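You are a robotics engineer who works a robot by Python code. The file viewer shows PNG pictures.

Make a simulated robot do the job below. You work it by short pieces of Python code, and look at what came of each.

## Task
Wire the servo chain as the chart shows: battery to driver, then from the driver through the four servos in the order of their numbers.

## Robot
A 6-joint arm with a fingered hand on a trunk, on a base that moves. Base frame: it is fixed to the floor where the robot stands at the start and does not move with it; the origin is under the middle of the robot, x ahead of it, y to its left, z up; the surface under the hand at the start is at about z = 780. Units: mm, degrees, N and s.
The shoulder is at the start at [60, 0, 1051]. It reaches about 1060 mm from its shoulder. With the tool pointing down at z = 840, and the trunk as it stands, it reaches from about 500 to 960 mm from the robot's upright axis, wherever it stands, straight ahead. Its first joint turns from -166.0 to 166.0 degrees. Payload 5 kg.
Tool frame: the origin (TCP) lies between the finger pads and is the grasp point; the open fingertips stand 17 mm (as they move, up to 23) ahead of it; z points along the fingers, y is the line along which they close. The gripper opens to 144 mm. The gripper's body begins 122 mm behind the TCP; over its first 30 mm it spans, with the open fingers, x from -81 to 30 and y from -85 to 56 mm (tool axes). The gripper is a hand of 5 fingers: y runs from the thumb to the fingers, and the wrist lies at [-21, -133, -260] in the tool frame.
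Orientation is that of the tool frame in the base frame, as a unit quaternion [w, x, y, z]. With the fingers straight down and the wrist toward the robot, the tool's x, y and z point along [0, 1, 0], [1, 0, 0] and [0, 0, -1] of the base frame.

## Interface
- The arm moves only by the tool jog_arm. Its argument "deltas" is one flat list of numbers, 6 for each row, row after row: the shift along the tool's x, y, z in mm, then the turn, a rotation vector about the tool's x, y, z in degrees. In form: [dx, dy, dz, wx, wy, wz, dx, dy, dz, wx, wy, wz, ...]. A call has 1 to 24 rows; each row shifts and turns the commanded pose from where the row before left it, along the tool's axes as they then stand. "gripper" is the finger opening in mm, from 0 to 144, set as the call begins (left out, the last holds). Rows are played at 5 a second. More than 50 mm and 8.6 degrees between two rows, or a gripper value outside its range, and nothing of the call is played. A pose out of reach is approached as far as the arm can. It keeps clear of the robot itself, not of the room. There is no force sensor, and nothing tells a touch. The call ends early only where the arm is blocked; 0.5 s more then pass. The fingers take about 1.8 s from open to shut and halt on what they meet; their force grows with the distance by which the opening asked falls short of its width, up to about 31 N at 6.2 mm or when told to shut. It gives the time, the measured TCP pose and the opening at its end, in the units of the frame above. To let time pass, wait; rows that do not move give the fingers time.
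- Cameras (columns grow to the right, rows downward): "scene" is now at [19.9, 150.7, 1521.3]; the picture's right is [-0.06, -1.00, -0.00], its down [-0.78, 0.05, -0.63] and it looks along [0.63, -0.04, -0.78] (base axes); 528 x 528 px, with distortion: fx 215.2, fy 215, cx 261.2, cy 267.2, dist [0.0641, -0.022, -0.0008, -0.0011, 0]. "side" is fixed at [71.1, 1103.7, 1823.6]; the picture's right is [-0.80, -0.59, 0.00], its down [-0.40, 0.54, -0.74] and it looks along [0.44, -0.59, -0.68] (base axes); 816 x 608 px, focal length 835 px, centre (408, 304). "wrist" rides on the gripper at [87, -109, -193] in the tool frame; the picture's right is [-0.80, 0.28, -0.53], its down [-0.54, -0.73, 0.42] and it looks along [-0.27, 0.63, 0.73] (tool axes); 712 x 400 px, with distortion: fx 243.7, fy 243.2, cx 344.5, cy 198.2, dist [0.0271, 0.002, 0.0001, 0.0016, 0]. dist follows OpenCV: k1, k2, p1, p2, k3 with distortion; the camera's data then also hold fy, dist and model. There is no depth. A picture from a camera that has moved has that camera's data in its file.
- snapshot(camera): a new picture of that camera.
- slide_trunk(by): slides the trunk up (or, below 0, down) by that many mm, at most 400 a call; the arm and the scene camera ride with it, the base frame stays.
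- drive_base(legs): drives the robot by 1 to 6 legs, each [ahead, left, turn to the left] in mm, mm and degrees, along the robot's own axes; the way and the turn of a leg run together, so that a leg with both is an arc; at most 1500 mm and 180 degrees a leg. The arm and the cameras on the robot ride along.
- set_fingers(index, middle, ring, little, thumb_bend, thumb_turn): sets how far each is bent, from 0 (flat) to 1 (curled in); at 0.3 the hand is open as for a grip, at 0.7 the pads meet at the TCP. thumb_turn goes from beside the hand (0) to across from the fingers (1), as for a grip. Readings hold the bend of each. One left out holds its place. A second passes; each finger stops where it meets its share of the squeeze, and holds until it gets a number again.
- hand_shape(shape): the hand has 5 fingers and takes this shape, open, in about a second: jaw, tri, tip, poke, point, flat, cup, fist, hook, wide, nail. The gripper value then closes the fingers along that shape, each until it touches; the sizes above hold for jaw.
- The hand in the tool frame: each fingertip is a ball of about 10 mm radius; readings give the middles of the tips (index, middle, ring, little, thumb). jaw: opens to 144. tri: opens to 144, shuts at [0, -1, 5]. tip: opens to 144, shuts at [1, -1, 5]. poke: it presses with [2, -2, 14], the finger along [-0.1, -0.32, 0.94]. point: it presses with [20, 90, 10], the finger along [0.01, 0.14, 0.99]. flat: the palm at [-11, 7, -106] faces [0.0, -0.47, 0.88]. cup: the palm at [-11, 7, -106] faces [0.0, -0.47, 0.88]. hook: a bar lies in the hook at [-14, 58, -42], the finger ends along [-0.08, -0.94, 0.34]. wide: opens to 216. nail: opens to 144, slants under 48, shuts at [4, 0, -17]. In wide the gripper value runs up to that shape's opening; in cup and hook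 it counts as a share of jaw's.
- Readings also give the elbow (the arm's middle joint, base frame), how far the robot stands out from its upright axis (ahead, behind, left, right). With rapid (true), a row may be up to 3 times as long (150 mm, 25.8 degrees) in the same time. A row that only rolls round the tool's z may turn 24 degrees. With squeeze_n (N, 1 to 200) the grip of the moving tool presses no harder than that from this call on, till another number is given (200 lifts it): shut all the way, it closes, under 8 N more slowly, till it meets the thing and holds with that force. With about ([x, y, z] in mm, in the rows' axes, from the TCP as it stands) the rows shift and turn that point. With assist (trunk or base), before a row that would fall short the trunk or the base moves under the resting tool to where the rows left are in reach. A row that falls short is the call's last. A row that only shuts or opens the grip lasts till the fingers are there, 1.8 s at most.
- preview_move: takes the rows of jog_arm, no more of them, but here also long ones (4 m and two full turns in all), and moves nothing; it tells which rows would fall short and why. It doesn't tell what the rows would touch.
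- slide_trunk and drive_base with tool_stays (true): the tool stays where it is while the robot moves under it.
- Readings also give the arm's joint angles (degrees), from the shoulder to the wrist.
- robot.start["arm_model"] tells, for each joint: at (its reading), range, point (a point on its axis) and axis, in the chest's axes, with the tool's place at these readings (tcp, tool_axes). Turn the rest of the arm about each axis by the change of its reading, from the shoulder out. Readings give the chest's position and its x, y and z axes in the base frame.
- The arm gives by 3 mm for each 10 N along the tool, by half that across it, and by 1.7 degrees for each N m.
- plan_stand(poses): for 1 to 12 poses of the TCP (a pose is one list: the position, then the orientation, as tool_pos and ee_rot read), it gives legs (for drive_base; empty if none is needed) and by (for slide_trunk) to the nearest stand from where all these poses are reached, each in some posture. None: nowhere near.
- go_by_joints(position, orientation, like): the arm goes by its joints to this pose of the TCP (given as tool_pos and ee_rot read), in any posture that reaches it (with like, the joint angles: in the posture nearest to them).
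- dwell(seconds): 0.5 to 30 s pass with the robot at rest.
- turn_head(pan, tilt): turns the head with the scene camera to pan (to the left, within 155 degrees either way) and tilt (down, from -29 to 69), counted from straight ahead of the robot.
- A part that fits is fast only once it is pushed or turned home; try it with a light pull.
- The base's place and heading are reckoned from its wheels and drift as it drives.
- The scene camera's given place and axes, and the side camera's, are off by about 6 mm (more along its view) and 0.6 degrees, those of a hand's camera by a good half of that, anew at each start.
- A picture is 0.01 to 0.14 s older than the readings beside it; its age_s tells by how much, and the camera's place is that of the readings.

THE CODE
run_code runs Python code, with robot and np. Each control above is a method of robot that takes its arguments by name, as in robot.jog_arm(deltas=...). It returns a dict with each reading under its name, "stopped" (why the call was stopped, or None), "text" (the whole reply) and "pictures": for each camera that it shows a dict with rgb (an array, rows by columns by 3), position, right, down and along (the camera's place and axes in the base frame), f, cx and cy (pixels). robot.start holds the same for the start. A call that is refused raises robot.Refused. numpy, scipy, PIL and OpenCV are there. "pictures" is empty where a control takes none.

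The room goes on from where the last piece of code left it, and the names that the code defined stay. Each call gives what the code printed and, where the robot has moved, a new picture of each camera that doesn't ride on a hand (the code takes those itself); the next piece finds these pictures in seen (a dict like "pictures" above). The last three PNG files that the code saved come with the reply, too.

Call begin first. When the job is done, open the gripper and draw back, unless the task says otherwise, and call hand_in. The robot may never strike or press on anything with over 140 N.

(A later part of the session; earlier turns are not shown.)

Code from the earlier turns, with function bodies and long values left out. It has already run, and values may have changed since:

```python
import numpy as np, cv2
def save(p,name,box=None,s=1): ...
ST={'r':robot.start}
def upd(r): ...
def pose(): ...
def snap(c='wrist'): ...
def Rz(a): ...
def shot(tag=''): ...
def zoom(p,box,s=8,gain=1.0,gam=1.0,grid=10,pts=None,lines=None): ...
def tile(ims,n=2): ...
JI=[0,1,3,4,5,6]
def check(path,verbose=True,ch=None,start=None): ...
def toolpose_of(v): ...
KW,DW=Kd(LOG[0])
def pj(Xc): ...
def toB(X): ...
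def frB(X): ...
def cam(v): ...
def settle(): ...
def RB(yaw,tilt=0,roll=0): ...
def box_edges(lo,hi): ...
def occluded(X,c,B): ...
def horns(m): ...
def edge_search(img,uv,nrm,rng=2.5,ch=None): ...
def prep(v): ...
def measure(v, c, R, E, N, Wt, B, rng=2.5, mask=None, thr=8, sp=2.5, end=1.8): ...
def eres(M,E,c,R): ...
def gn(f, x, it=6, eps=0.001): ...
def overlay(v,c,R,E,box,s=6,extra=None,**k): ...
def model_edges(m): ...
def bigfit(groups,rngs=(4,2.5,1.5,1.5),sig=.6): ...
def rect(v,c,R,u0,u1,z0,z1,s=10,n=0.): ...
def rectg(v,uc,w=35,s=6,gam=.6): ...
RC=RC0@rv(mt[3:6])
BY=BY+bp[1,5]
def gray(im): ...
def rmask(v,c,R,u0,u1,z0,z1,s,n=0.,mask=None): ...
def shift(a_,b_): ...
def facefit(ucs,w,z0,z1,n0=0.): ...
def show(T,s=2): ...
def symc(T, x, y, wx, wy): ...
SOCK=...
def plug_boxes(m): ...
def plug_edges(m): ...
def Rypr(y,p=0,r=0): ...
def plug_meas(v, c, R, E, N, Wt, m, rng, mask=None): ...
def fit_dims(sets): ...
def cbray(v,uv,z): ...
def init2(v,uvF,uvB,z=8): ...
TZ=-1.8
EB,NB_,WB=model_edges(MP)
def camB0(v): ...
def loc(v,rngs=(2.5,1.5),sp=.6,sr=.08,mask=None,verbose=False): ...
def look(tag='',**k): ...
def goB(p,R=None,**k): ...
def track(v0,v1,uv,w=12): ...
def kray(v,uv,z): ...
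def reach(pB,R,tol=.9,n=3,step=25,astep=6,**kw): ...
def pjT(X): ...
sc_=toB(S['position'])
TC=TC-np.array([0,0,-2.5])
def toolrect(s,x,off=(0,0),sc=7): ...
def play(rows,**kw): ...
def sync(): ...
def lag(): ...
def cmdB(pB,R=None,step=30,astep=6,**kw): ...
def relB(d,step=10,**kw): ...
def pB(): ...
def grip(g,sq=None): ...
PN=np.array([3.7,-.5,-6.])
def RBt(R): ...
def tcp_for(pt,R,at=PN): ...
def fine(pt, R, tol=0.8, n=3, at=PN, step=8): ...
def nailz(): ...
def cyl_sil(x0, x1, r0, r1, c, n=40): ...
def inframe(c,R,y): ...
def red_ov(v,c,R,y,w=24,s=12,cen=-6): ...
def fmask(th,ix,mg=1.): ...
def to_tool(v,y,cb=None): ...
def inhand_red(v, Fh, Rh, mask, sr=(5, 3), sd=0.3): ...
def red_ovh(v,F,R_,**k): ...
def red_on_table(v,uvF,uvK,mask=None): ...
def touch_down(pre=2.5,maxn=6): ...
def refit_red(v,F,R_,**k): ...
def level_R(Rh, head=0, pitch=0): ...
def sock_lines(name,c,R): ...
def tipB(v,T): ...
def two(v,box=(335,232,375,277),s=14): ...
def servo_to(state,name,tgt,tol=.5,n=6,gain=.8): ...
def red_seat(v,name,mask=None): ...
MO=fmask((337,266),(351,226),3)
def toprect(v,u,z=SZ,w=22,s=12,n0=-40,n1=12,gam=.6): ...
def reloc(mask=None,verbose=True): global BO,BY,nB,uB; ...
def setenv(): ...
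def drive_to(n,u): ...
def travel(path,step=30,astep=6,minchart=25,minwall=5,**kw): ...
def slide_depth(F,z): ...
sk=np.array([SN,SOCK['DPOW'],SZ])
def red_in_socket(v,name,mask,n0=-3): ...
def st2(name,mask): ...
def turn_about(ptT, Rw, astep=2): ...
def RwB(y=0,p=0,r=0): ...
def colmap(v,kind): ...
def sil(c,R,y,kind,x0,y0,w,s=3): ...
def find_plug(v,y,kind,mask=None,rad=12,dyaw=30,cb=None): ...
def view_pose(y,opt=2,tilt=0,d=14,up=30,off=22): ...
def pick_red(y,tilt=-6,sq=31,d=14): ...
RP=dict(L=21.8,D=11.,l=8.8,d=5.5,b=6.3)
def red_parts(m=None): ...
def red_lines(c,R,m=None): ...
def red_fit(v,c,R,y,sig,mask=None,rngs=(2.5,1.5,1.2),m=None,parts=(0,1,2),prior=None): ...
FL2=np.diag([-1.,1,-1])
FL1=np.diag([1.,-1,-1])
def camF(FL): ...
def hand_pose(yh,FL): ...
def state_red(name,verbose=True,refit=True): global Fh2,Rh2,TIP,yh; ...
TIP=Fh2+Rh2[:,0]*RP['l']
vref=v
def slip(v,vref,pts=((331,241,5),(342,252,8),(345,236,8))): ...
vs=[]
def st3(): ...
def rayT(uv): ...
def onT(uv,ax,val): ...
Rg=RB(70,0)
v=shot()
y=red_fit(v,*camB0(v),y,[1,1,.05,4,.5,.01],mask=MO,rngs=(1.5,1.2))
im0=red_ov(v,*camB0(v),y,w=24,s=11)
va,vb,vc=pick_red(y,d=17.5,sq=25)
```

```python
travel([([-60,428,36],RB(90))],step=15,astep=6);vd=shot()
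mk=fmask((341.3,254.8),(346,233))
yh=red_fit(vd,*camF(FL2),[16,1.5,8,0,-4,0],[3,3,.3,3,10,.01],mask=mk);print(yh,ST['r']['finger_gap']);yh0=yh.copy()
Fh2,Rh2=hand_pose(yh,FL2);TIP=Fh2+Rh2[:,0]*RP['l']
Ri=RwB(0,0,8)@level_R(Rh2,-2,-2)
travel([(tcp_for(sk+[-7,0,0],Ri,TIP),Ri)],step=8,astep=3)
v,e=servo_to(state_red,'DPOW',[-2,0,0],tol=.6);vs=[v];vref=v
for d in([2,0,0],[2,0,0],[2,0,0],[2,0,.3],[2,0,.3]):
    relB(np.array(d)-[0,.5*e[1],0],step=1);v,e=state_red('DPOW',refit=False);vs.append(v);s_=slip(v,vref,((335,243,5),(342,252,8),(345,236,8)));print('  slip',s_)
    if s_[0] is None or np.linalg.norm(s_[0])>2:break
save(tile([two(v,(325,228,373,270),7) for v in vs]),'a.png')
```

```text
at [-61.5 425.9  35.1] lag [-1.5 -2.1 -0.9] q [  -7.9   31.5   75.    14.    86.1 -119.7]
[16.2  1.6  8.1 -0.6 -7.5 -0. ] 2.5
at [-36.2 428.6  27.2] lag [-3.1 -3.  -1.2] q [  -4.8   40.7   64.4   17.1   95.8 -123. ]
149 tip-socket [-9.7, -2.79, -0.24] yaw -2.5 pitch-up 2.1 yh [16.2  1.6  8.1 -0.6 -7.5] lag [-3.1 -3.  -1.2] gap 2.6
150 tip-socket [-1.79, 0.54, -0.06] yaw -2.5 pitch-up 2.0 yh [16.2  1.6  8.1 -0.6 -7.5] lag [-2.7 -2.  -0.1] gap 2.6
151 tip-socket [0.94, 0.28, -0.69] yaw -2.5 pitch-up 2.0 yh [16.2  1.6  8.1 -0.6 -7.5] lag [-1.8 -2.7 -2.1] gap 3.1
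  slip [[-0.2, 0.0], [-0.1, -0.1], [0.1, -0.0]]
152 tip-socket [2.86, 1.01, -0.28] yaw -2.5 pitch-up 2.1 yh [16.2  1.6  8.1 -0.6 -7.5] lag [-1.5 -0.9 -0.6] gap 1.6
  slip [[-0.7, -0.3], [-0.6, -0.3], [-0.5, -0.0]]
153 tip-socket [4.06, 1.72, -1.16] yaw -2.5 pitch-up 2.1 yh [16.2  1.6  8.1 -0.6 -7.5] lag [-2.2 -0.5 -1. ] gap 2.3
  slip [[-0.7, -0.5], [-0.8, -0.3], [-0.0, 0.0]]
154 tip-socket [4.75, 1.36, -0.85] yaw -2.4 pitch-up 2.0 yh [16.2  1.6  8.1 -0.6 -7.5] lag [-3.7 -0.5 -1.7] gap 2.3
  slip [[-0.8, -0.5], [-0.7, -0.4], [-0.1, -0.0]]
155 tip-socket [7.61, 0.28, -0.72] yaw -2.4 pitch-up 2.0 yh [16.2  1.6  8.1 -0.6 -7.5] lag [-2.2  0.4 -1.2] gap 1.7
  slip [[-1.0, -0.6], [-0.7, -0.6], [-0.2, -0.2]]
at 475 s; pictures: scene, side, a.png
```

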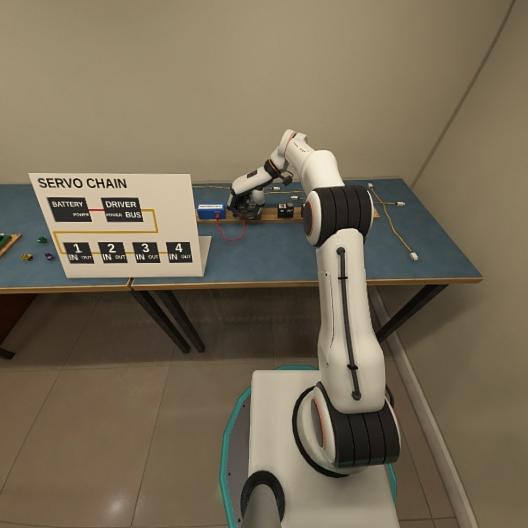

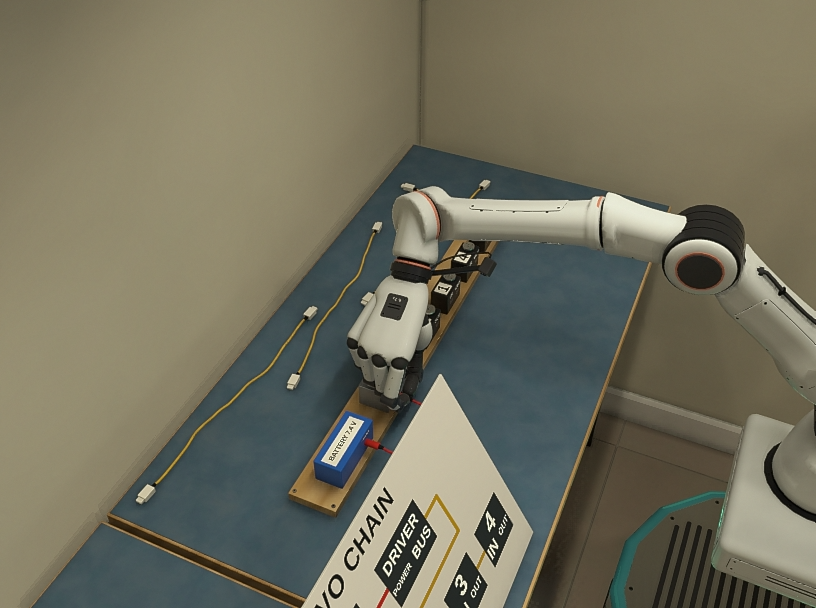

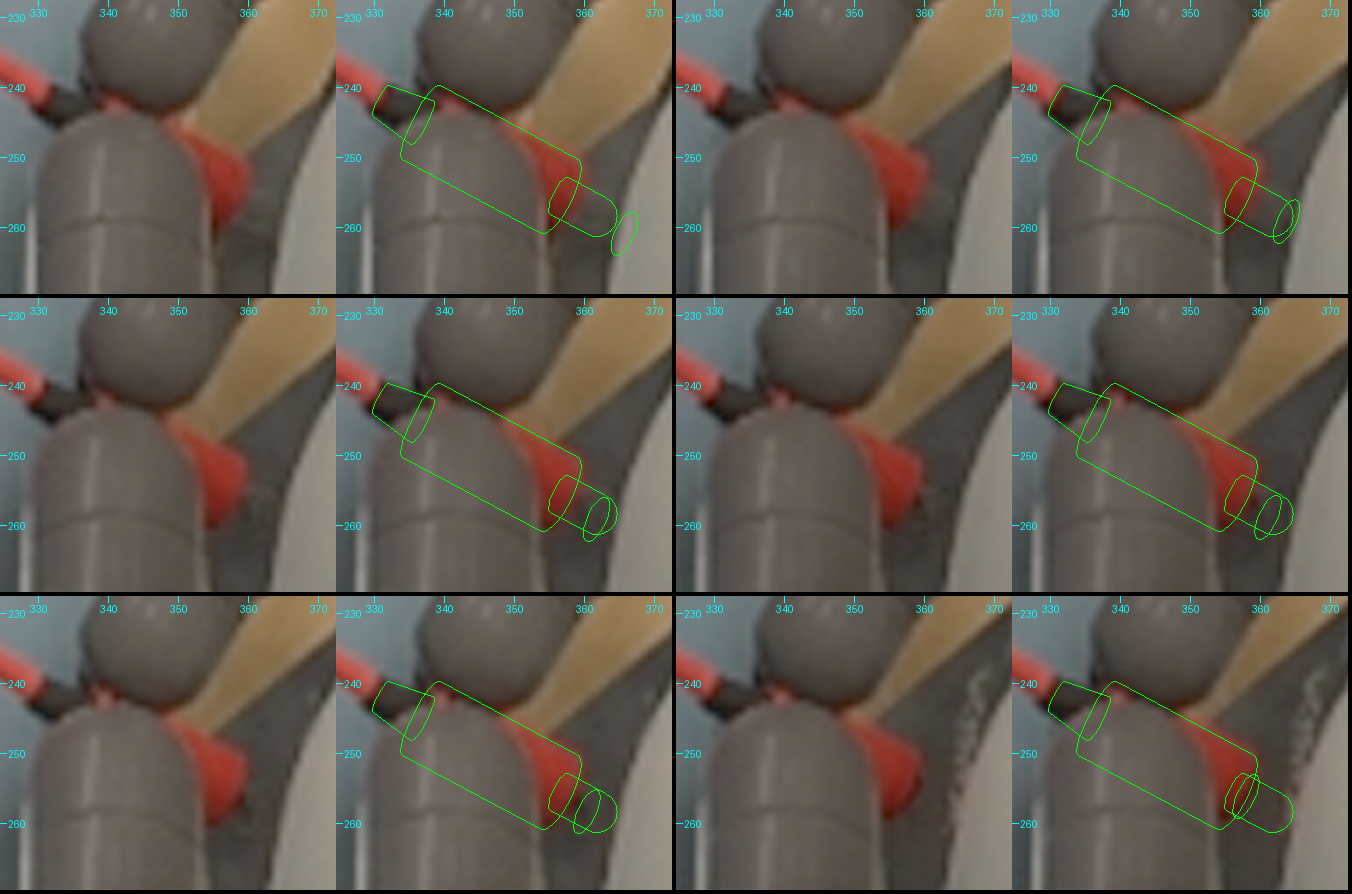

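```python
vs=[]
for d in([1.5,0,0],[1.5,0,0],[1.5,0,0],[1.5,0,0]):
    relB(d,step=1);v,e=state_red('DPOW',refit=False);vs.append(v);s_=slip(v,vref,((335,243,5),(342,252,8),(345,236,8)));print('  slip',s_)
    if s_[0] is None or np.linalg.norm(s_[0])>2.5:break
save(tile([two(v,(325,228,373,270),7) for v in vs]),'a.png')
```

```text
156 tip-socket [9.0, 0.15, -0.83] yaw -2.5 pitch-up 1.9 yh [16.2  1.6  8.1 -0.6 -7.5] lag [-1.9 -0.2 -1. ] gap 1.7
  slip [[-1.1, -0.6], [-0.7, -0.6], [-0.3, -0.4]]
157 tip-socket [9.87, 0.26, -0.89] yaw -2.7 pitch-up 2.1 yh [16.2  1.6  8.1 -0.6 -7.5] lag [-3.2  0.7 -1.8] gap 1.7
  slip [[-1.3, -0.7], [-0.8, -0.7], [-0.4, -0.4]]
158 tip-socket [10.43, 0.52, -1.01] yaw -2.7 pitch-up 2.1 yh [16.2  1.6  8.1 -0.6 -7.5] lag [-4.2  1.  -1.7] gap 1.7
  slip [[-1.6, -0.9], [-1.2, -0.9], [-0.5, -0.5]]
159 tip-socket [13.04, -0.62, -0.63] yaw -3.1 pitch-up 2.1 yh [16.2  1.6  8.1 -0.6 -7.5] lag [-3.1 -0.6 -1.8] gap 0.9
  slip [[-4.2, -2.1], [-3.3, -2.4], [-3.8, -2.2]]
at 480 s; pictures: scene, side, a.png
```

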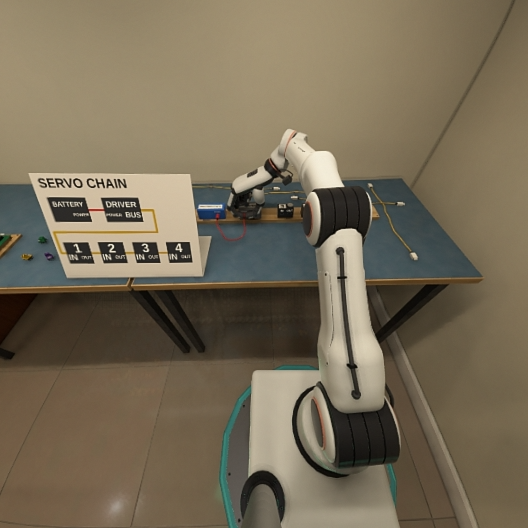

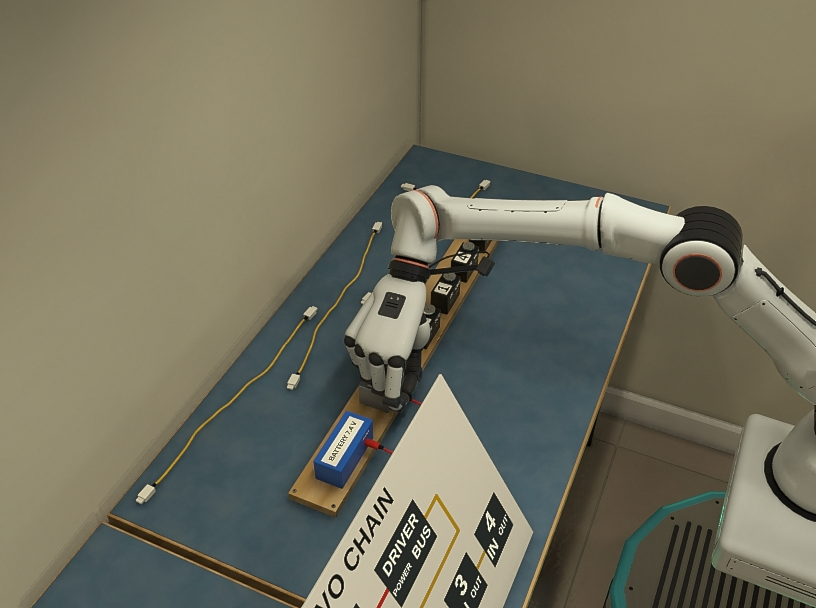

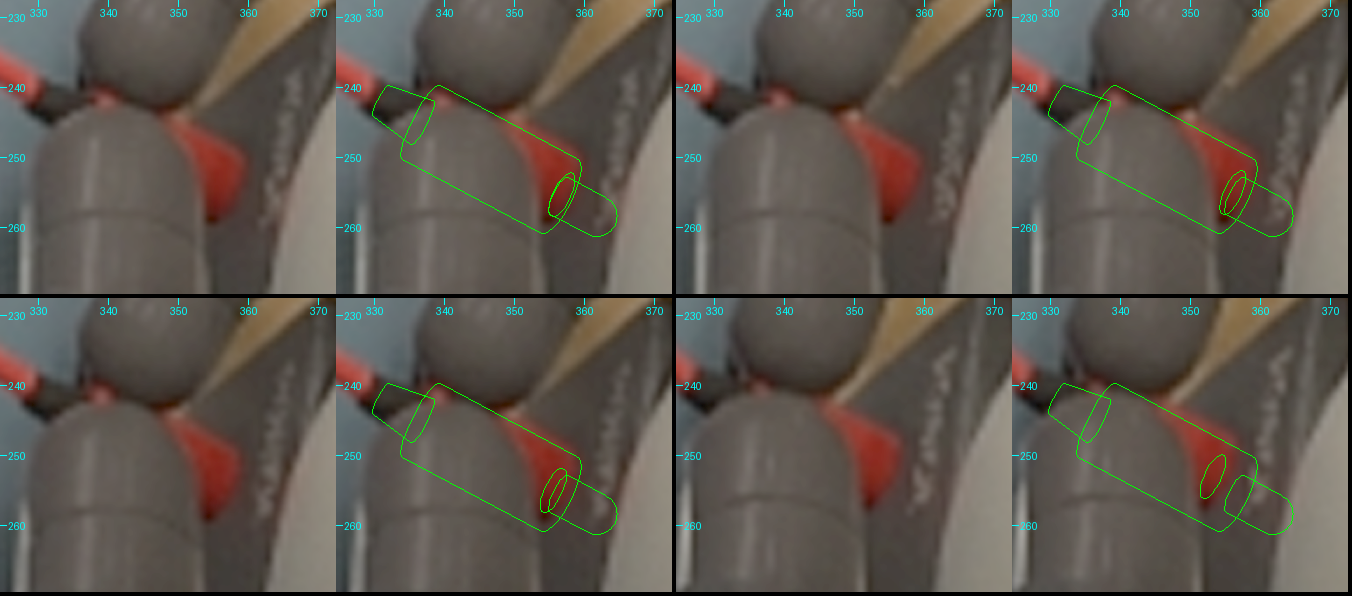

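```python
relB([-1.5,0,0],step=1);print(grip(26));va=look(mask=MO)
relB([-5,0,25],step=5);relB([0,0,35],step=10)
travel([([-30,400,100],RB(40,0)),([60,400,90],RB(8,0,10))]);v=look('insp',mask=MO,verbose=True);print(v['cb'][0])
save(tile([toprect(v,SOCK['BAT'],s=10),toprect(v,SOCK['DPOW'],s=10),zoom(va,(320,222,370,272),10,gam=.6)],3),'a.png');save(v,'b.png',None,1.6)
```

```text
27.6
at [ 59.3 398.3  89. ] lag [-0.7 -1.7 -1. ] q [-14.1  36.2  57.3 -21.8  70.  -13.2]
loc 746 med 0.30 [0.3, 0.6, -0.75, 0.02, 0.03, 0.06] tcp [58.95, 398.49, 87.33]
[-24.6 473.5 297.8]
at 490 s; pictures: scene, side, a.png, b.png
```

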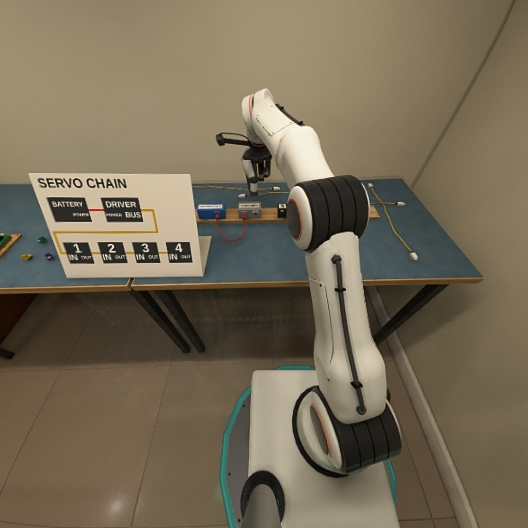

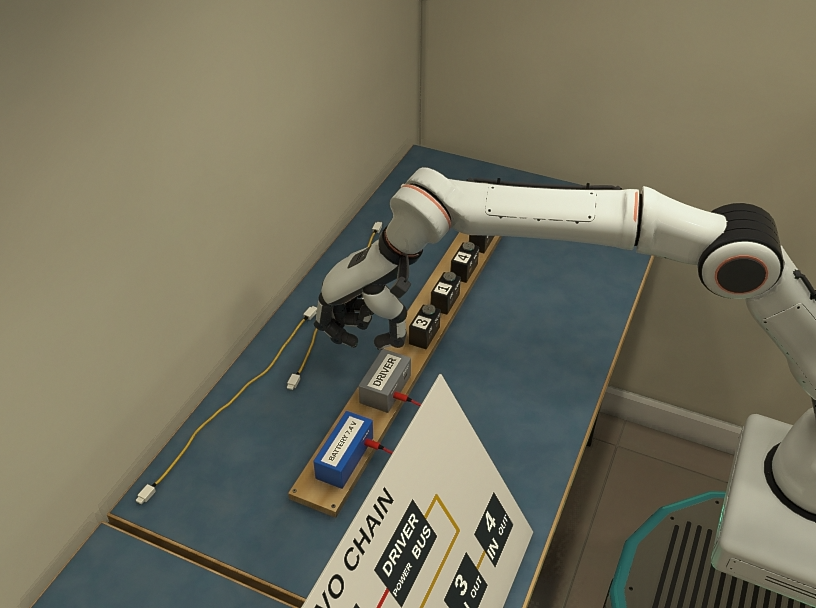

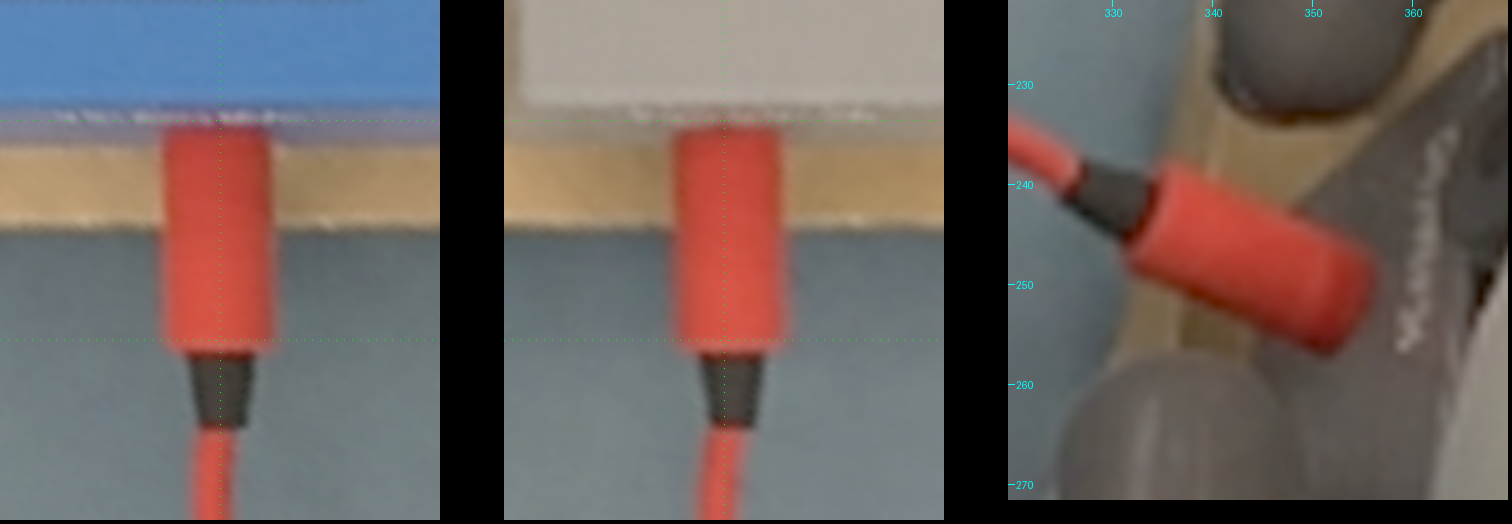

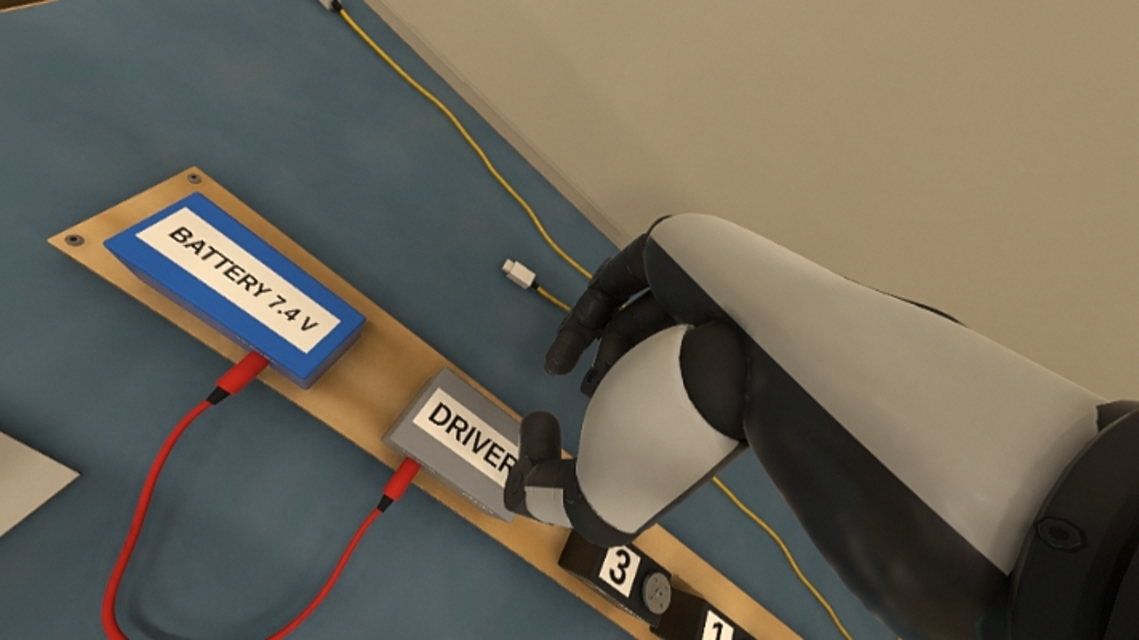

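```python
travel([([-30,380,130],RB(8,0,0))]);drive_to(-600,280);v=reloc()
PP=dict(L=21.8,W=13.9,H=8.8,l=7.1,w=10.1,h=4.0);PZ=TZ+4.5
PE,PNn,PW=plug_edges(PP)
def w_lines(c,R):
    L=[]
    for (p,q),nn in zip(PE,PNn):
        if (nn@(c-(p+q)/2)).max()>0:L.append(pj((np.array([p,q])-c)@R))
    return L
def w_ov(v,c,R,y,w=24,s=12,cen=-6,extra=None):
    c,R=inframe(c,R,np.array(y,float));u0,v0=pj((np.array([cen,0,0])-c)@R);return zoom(v,(u0-w,v0-w,u0+w,v0+w),s,gam=.7,lines=w_lines(c,R)+(extra or []))
NOM=np.zeros((400,712),np.uint8)
def w_fit(v,c,R,y,sig,mask=None,rngs=(2.5,1.5,1.1),prior=None,occ=None,info=False):
    y0=np.array(y if prior is None else prior,float);y=np.array(y,float);sig=np.array(sig,float)
    for rng in rngs:
        M=plug_meas(v,*inframe(c,R,y),PE,PNn,PW,PP,rng,mask=NOM if mask is None else mask)
        if M is None:return y
        if occ is not None:
            X=PE[M['idx'],0]+(PE[M['idx'],1]-PE[M['idx'],0])*M['t'][:,None];k=~occ(X@Rypr(*y[3:]).T+y[:3]);M={a_:b_[k] for a_,b_ in M.items()}
        def f(y):
            r=eres(M,PE,*inframe(c,R,y))*M['w']/.25;return np.r_[(y-y0)/sig,r],np.r_[np.zeros(6,bool),np.ones(len(r),bool)]
        y,cov=gn(f,y)
    if info:print('  n',len(M['t']),'med %.2f'%np.median(abs(eres(M,PE,*inframe(c,R,y)))),'sd',np.round(np.sqrt(np.diag(cov)),2).tolist())
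    return y
def w_table(v,y,**k):
    y=find_plug(v,y,'white',**k);return w_fit(v,*camB0(v),y,[2,2,.05,5,.5,.5],mask=MO,rngs=(2,1.3,1.1))
y=np.array([175.3,457.7,PZ,97,0,0])
travel([view_pose(y,1,0,d=16,up=30,off=5)]);v=shot();y=w_table(v,y);print(y)
print(w_fit(v,*camB0(v),y,[5,5,5,9,9,9],mask=MO,info=True))
save(w_ov(v,*camB0(v),y,w=36,s=10),'a.png')
```

```text
at [-32.6 378.4 129.3] lag [-2.6 -1.6 -0.7] q [-14.8  10.4  91.1 -17.8  48.4  -3.8]
base [-601.2  281.3   92.7] tool [ 87.6 443.7 128.4]
loc 661 med 0.33 [0.97, 0.88, -1.03, -0.01, 0.0, -0.17] tcp [87.38, 443.37, 127.16]
board [707.7  -9.  780.1] 12.78 base at [-600.9  283.9   92.7]
at [177.1 434.1  23.6] lag [-1.7  0.9  1.4] q [-12.   27.4  82.7 -13.6  38.1  -3.6]
[176.9 457.5   2.7  97.1  -0.2  -0.1]
  n 89 med 0.07 sd [0.57, 0.24, 1.04, 0.84, 1.58, 1.38]
[177.4 457.2   1.8  97.3  -0.6  -0.7]
at 497 s; pictures: scene, side, a.png
```

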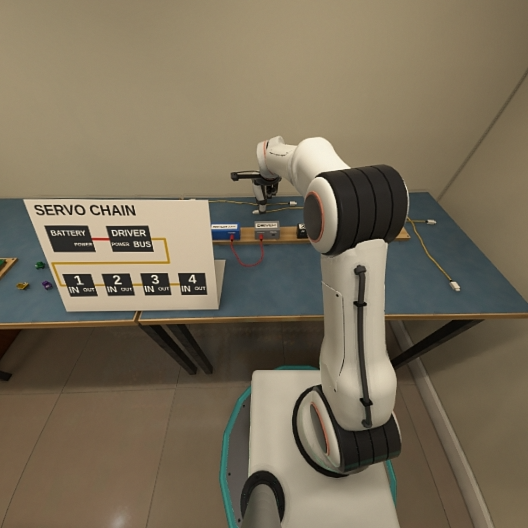

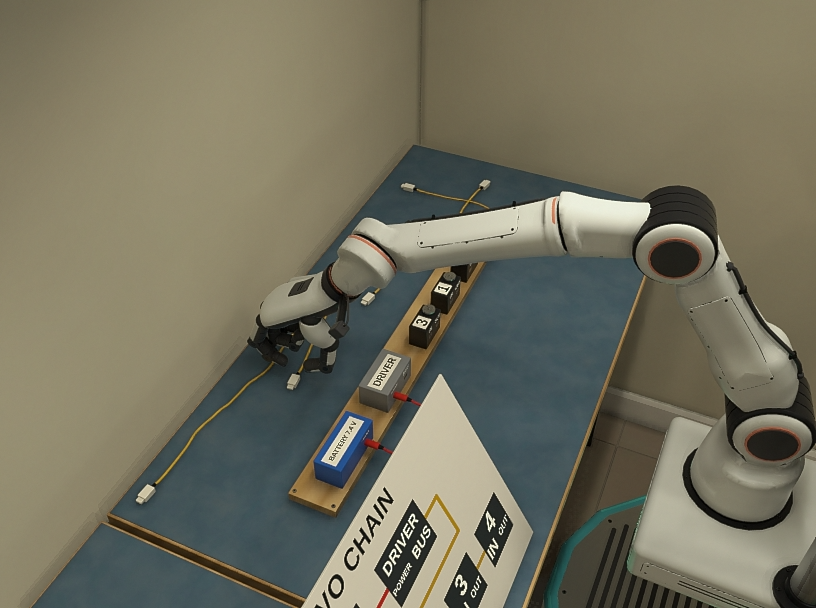

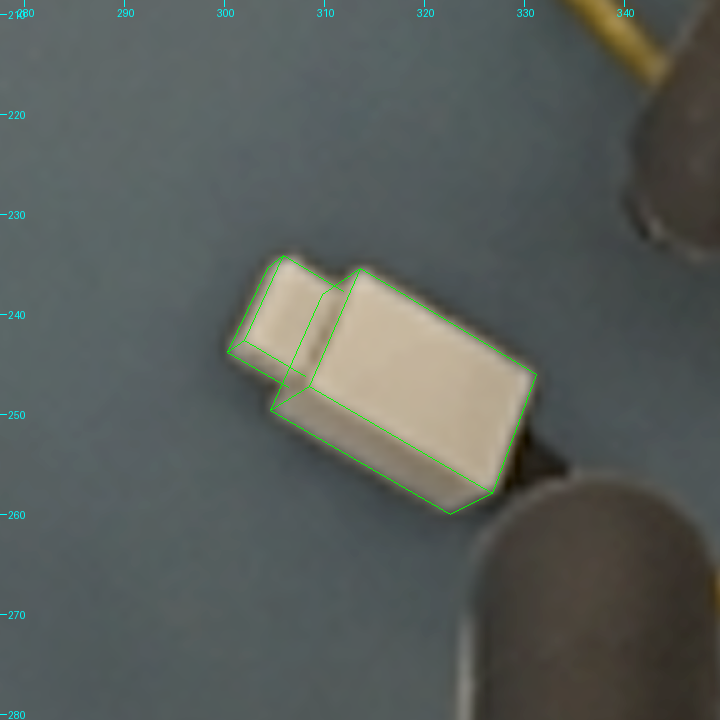

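```python
def w_pick(y,opt=1,d=16,hgt=4.5,sq=25,tilt=0,roll=0,dyaw=0,lift=30,lat=0):
    dv=Rz(y[3])@np.array([1.,0,0]);G=y[:3]-dv*d+Rz(y[3])@np.array([0,lat,0]);Rg=RB(y[3]+(90 if opt==2 else -90)+dyaw,tilt,roll)
    cmdB(tcp_for([G[0],G[1],TZ+20],Rg),Rg,step=10);settle()
    if hgt>0:
        e=fine([G[0],G[1],-0.3+hgt],Rg,tol=.6,n=4);print('fine',e)
    else:
        print('fine',fine([G[0],G[1],TZ+6],Rg));touch_down(pre=2)
    va=shot('pick a');print('nail',nailz(),toB(toolpose_of(va)[0]+toolpose_of(va)[1]@PN))
    print(grip(0,sq),ST['r']['fingertips'],nailz());vb=shot('pick b')
    relB([0,0,lift],step=6);settle();vc=shot('pick c');print(ST['r']['finger_gap'],nailz())
    return va,vb,vc
grip(26)
va,vb,vc=w_pick(y)
robot.dwell(seconds=3);settle();vd=shot();print(ST['r']['finger_gap'])
ya=w_fit(va,*camB0(va),y,[2,2,.05,5,.5,.5],mask=MO);print(ya,to_tool(va,ya)[0],to_tool(va,w_fit(va,*camB0(va),ya,[5,5,5,5,.5,.5],mask=MO,info=True))[0])
save(tile([zoom(v,(312,220,364,268),11,gam=.7) for v in(va,vb,vc,vd)],2),'a.png')
```

```text
fine [ 0.6 -0.7 -1.6]
nail [179.4 440.9   2.6] [179.7 440.5   2.6]
7.8 [[4.5, 12.3, -15.8], [-12.0, -5.1, -81.7], [-35.3, -8.7, -91.6], [-52.0, -8.6, -99.2], [3.5, -16.5, -18.0]] [179.4 440.9   2.6]
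7.8 [181.  439.4  35. ]
7.8
  n 83 med 0.08 sd [0.44, 0.23, 0.72, 0.41, 0.46, 0.48]
[176.  456.    2.7  97.1  -0.4  -0.1] [19.5 -2.2 -6.1] [19.1 -1.7 -5.1]
at 511 s; pictures: scene, side, a.png
```

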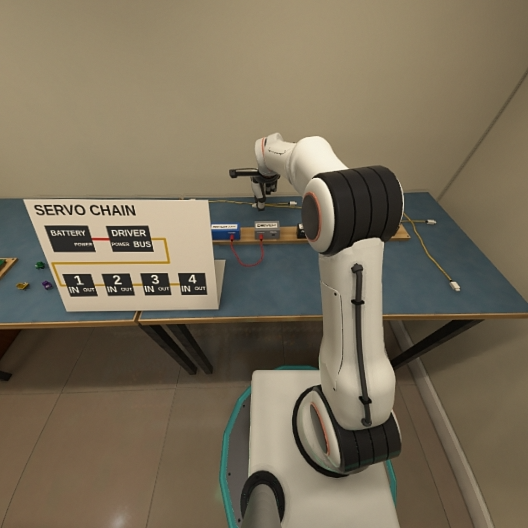

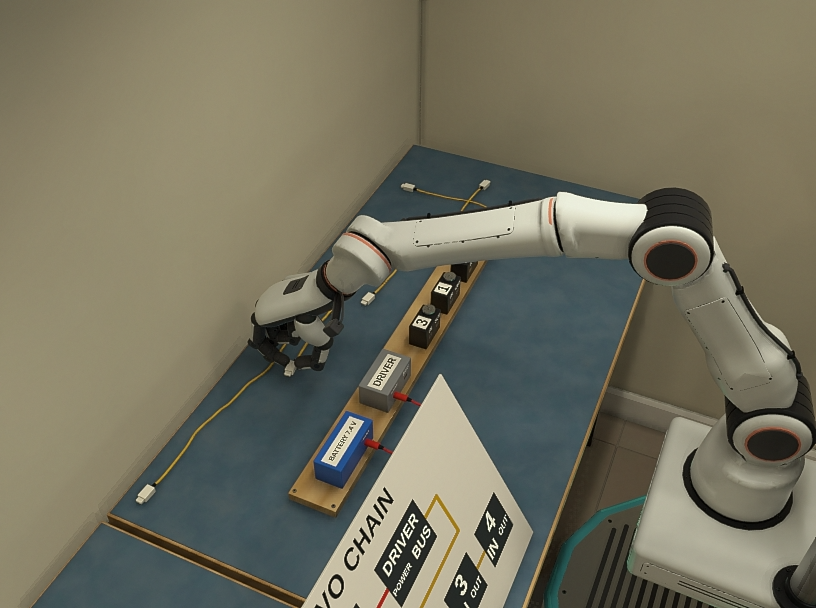

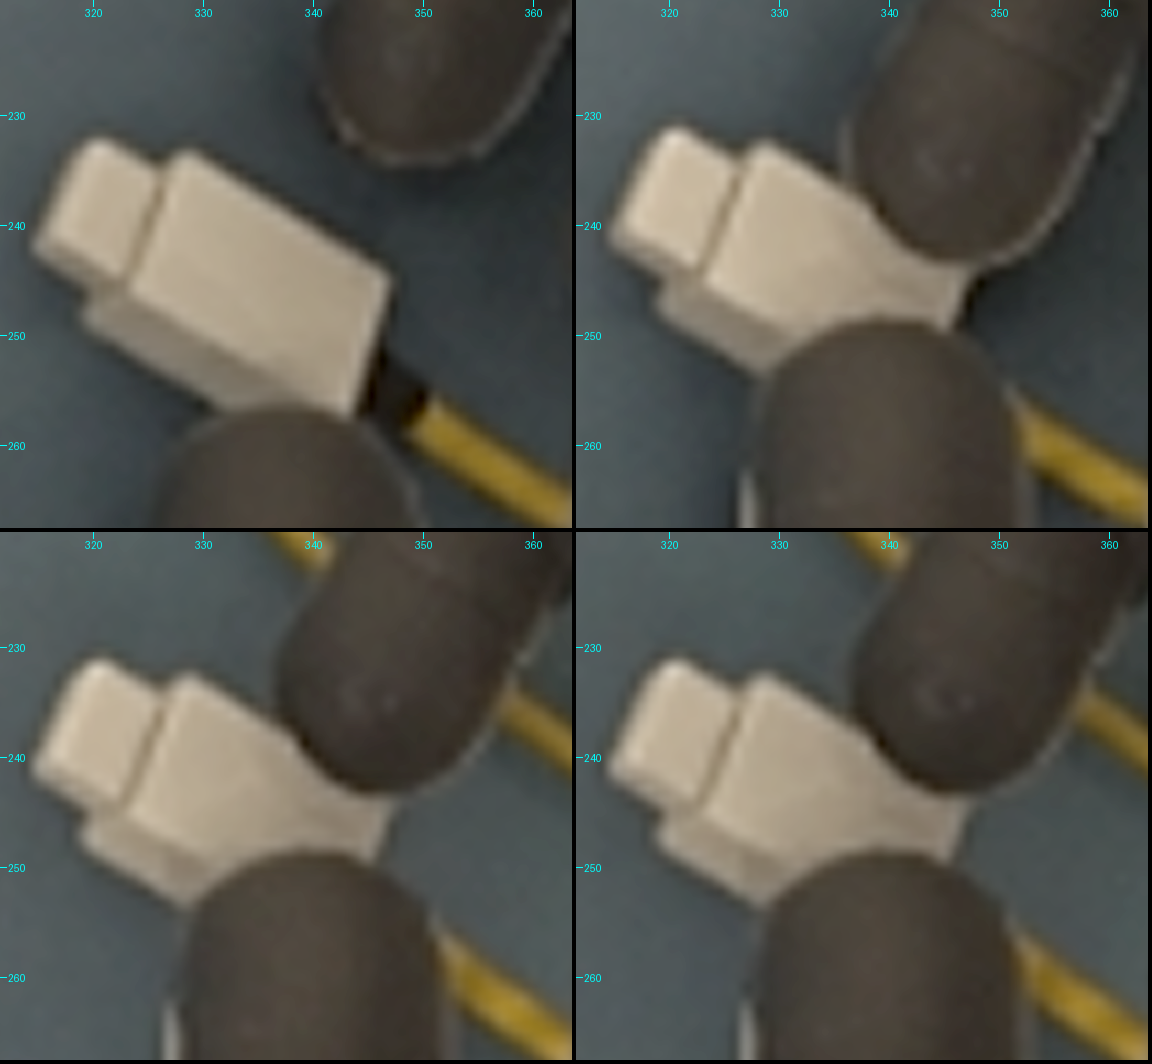

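```python
mk=fmask((339.7,260),(346,233.3))
yh=w_fit(vc,*camF(FL1),[19.3,2,5.6,0,0,0],[3,3,.5,4,4,4],mask=mk,info=True);print(yh)
print(w_fit(vc,*camF(FL1),yh,[5,5,5,9,9,9],mask=mk,info=True))
travel([([185,380,130],RB(5)),([185,270,260],RB(0,10))],step=20)
upd(robot.slide_trunk(by=250));settle();sync();print(pB())
pT=np.array([60,430,530.]);x=sc_-pT;x/=np.linalg.norm(x);y_=np.array([1.,0,0]);y_-=x*(x@y_);y_/=np.linalg.norm(y_);Rs=Rz(BY)@np.array([x,y_,np.cross(x,y_)]).T
travel([(pT,Rs)],step=15);s=snap('side');v=shot()
yh2=w_fit(v,*camF(FL1),yh,[3,3,.5,4,4,4],mask=mk,info=True);print(yh2,ST['r']['finger_gap'])
save(toolrect(s,10),'a.png');save(tile([w_ov(vc,*camF(FL1),yh),w_ov(v,*camF(FL1),yh2)]),'b.png')
```

```text
n 72 med 0.10 sd [0.17, 0.26, 0.44, 0.68, 1.07, 1.5]
[19.5  1.1  5.5 -0.7 -0.1 -1.8]
  n 71 med 0.09 sd [0.34, 0.56, 0.98, 0.82, 1.28, 1.59]
[19.5  0.9  5.3 -0.7 -0.  -2.1]
at [182.6 268.5 261.3] lag [-2.4 -1.5  1.3] q [  6.5  28.5  48.6  -8.9  79.4 -28.2]
[183.3 268.7 510.7]
at [ 59.1 430.  528.5] lag [-0.9  0.  -1.5] q [  5.6   6.3  86.5  34.5  71.1 -57.4]
  n 64 med 0.16 sd [0.17, 0.28, 0.47, 0.93, 1.43, 1.74]
[19.1  1.9  5.2  2.2  0.7 -1.1] 7.3
at 523 s; pictures: scene, side, a.png, b.png
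```

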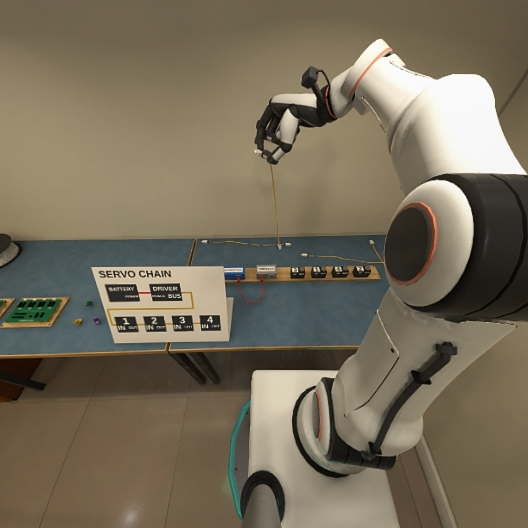

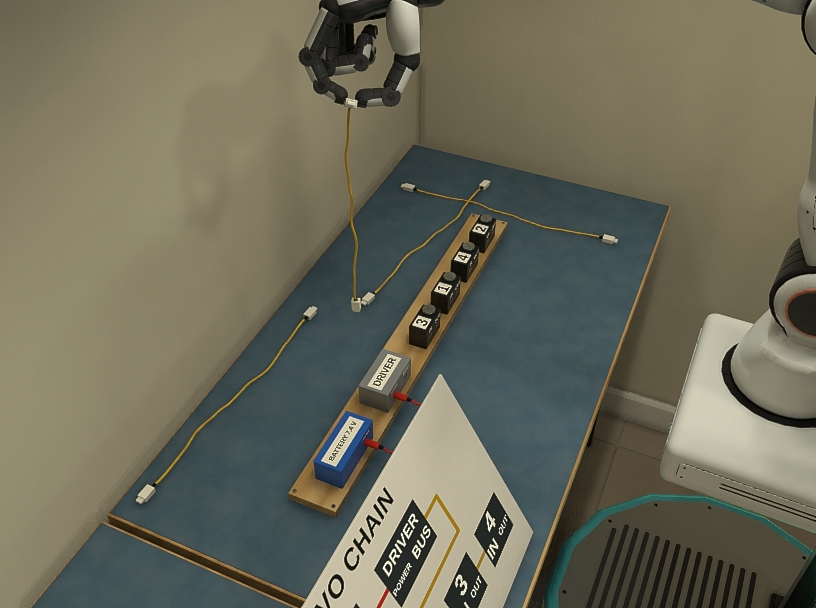

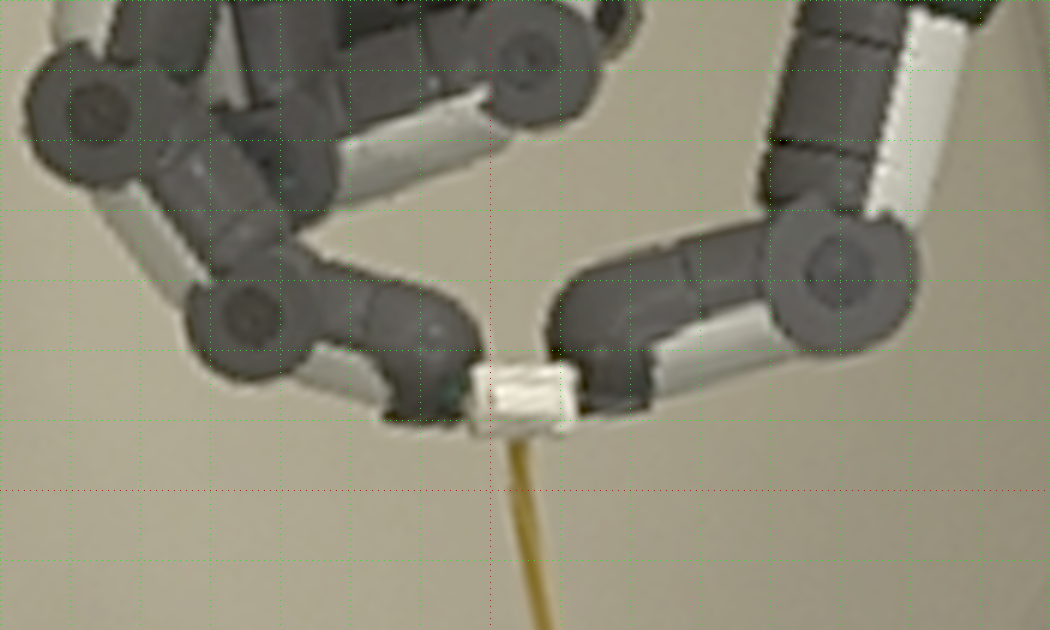

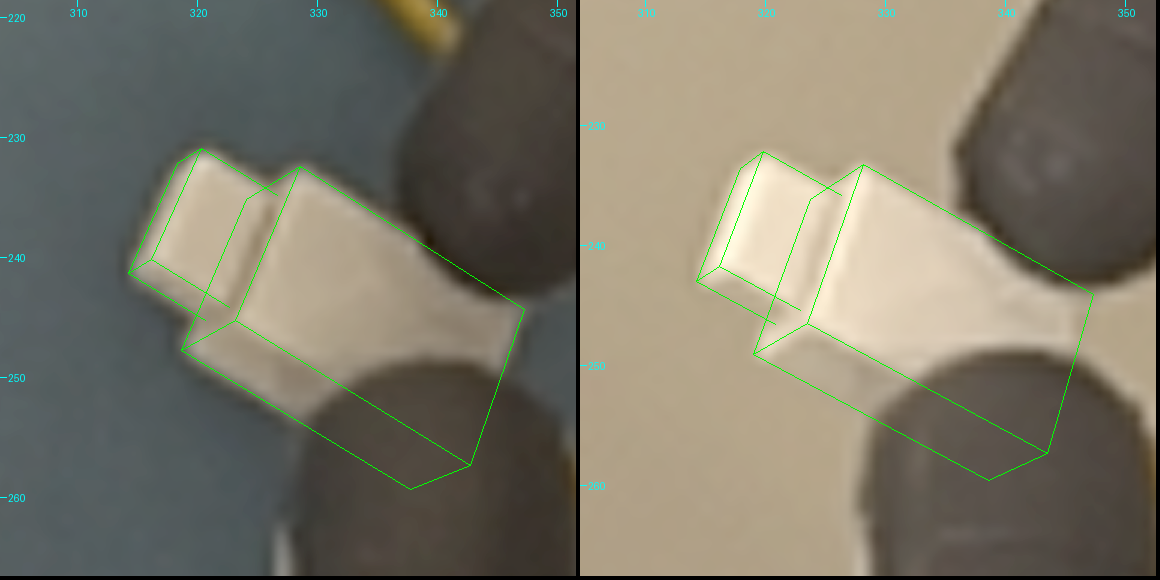

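```python
print(pB(), yh)
```

```text
[ 59.1 430.  528.5] [19.5  1.1  5.5 -0.7 -0.1 -1.8]
at 523 s; pictures: none, as the robot has not moved
```

```python
print(np.round(RBt(pose()[1]),2), ST['r']['joint angles'])
s=snap('side');sc=snap('scene');v=shot('resume')
save(s,'a.png',s=1.5);save(sc,'b.png',s=2);save(v,'c.png',s=1.5)
```

```text
[[-0.4  0.9  0. ]
 [ 0.8  0.3  0.5]
 [ 0.5  0.2 -0.8]] [5.6, 6.3, 0.0, 86.5, 34.5, 71.1, -57.4]
at 526 s; pictures: a.png, b.png, c.png
```

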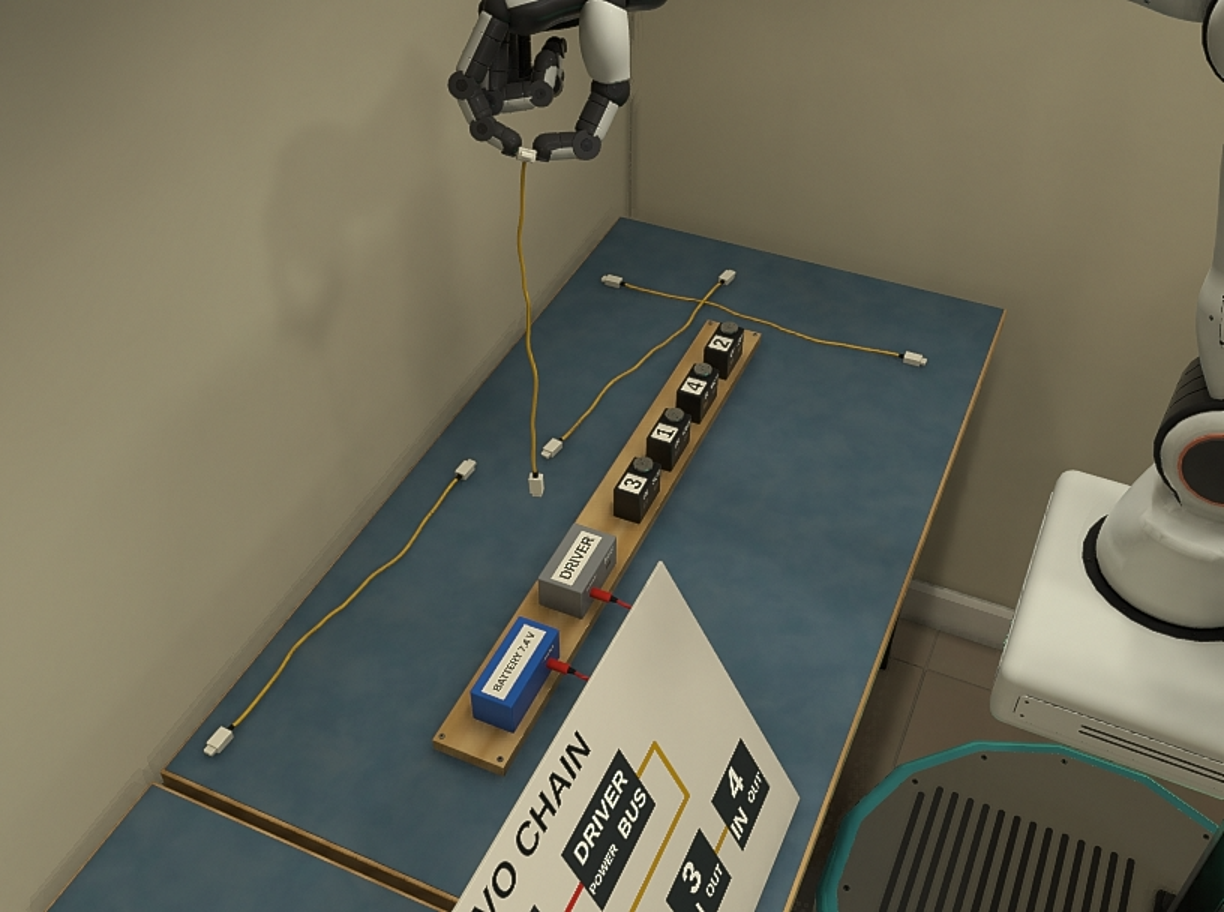

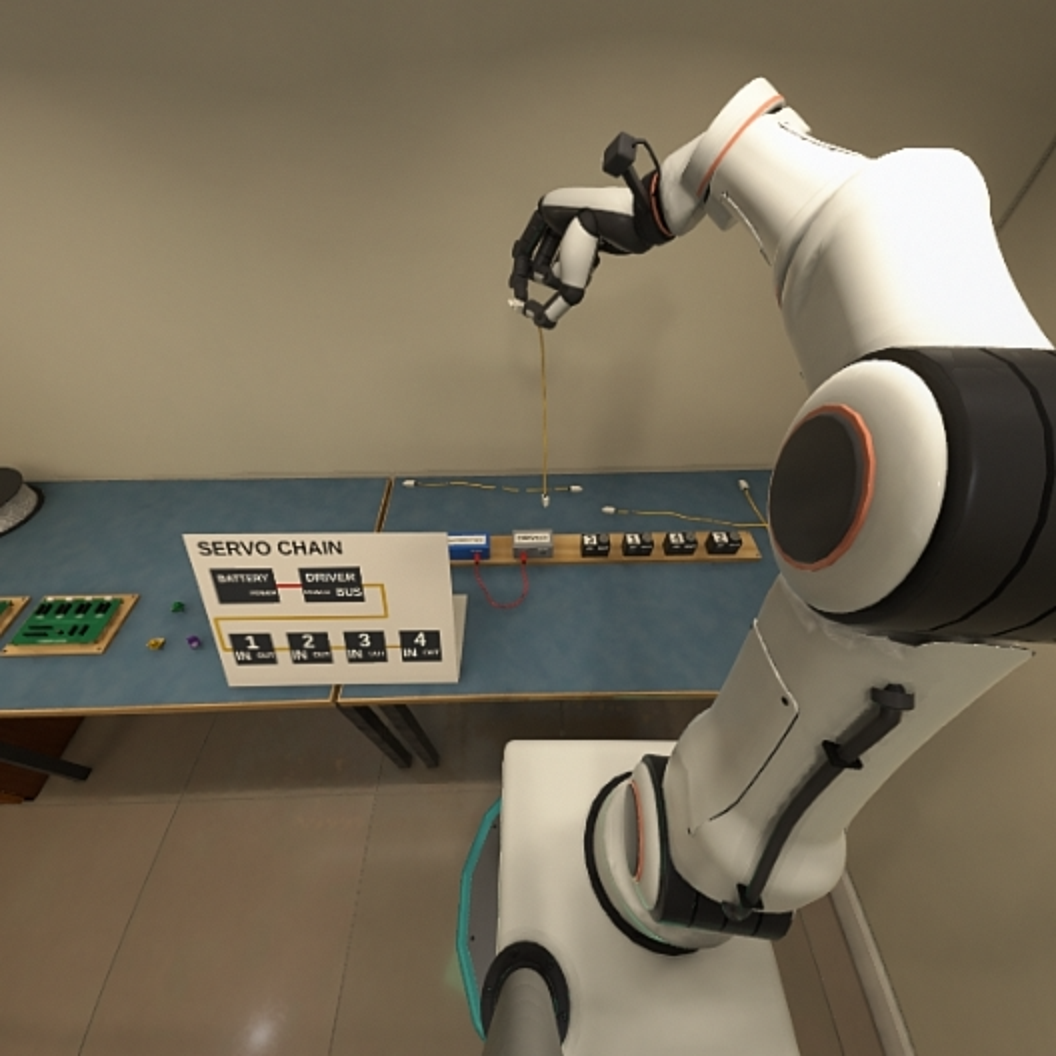

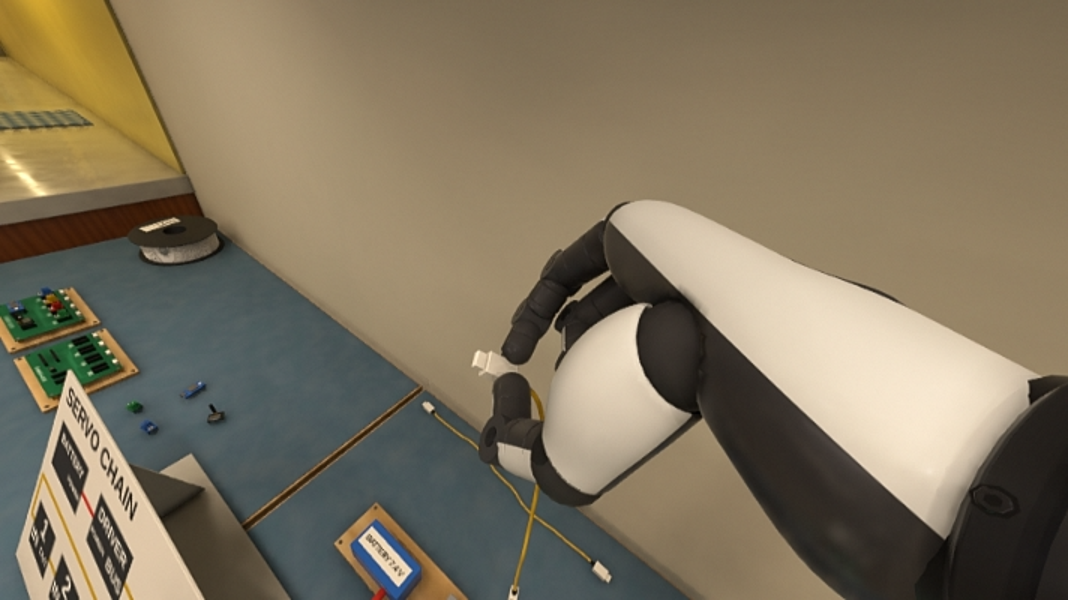

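```python
np.set_printoptions(precision=2,suppress=True)
relB([0,0,15],step=8);settle()
drive_to(-720,284)
for c in ['tool_pos','chest position']: print(ST['r'][c])
def lay_path(pts,hs,z0,zend,n=12,lead=0):
    pass
path=[((-90,170,520),RB(45)),((-100,180,440),RB(45)),((-150,230,370),RB(30)),((-180,290,300),RB(0)),((-165,350,235),RB(-35)),((-120,385,170),RB(-70)),((-60,387,110),RB(-90))]
o=check([(frB(p),R) for p,R in path])
print(JI, [ (j['range']) for j in robot.start['arm_model']['joints']] if 'joints' in robot.start['arm_model'] else robot.start['arm_model'].keys())
```

```text
base [-717.59  285.01  340.87] tool [-56.43 424.05 544.17]
[558.8, 392.0, 1324.3]
[-55.2, 110.1, 1121.0]
[ 582.28  136.82 1300.13] q [  22.83   16.91   62.73    1.63  104.39 -100.26] ikerr 0.0 dq 5 {'chart': (333, 1), 'wallR': (403, 40), 'wallB': (277, 12)}
[ 570.31  144.36 1220.13] q [  22.28   12.05   80.4     8.93   90.01 -100.99] ikerr 0.0 dq 7 {'chart': (391, 2), 'wallR': (406, 40), 'wallB': (302, 12)}
[ 510.49  182.06 1150.13] q [ 17.29  -3.21 107.88  16.88  63.51 -81.32] ikerr 0.0 dq 8 {'chart': (319, 2), 'wallR': (431, 40), 'wallB': (323, 12)}
[ 467.95  233.93 1080.13] q [  0.76 -13.59 127.96  -5.34  33.2  -13.19] ikerr 0.0 dq 23 {'chart': (261, 2), 'wallR': (516, 40), 'wallB': (378, 12)}
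[ 469.31  295.76 1015.13] q [-20.38  -1.2  125.68 -59.46  48.55  73.09] ikerr 0.0 dq 23 {'chart': (175, 18), 'wallR': (605, 26), 'wallB': (389, 3)}
[505.44 339.85 950.13] q [-26.63  22.8  105.13 -63.    74.48  97.57] ikerr 0.0 dq 7 {'chart': (96, 18), 'wallR': (608, 20), 'wallB': (341, 18)}
[563.51 355.08 890.13] q [-24.04  42.19  83.28 -61.13  87.88 102.65] ikerr 0.0 dq 8 {'chart': (56, 45), 'wallR': (608, 20), 'wallB': (236, 18)}
[0, 1, 3, 4, 5, 6] dict_keys(['at', 'range', 'point', 'axis', 'slides', 'tcp', 'tool_axes'])
at 532 s; pictures: scene, side
```

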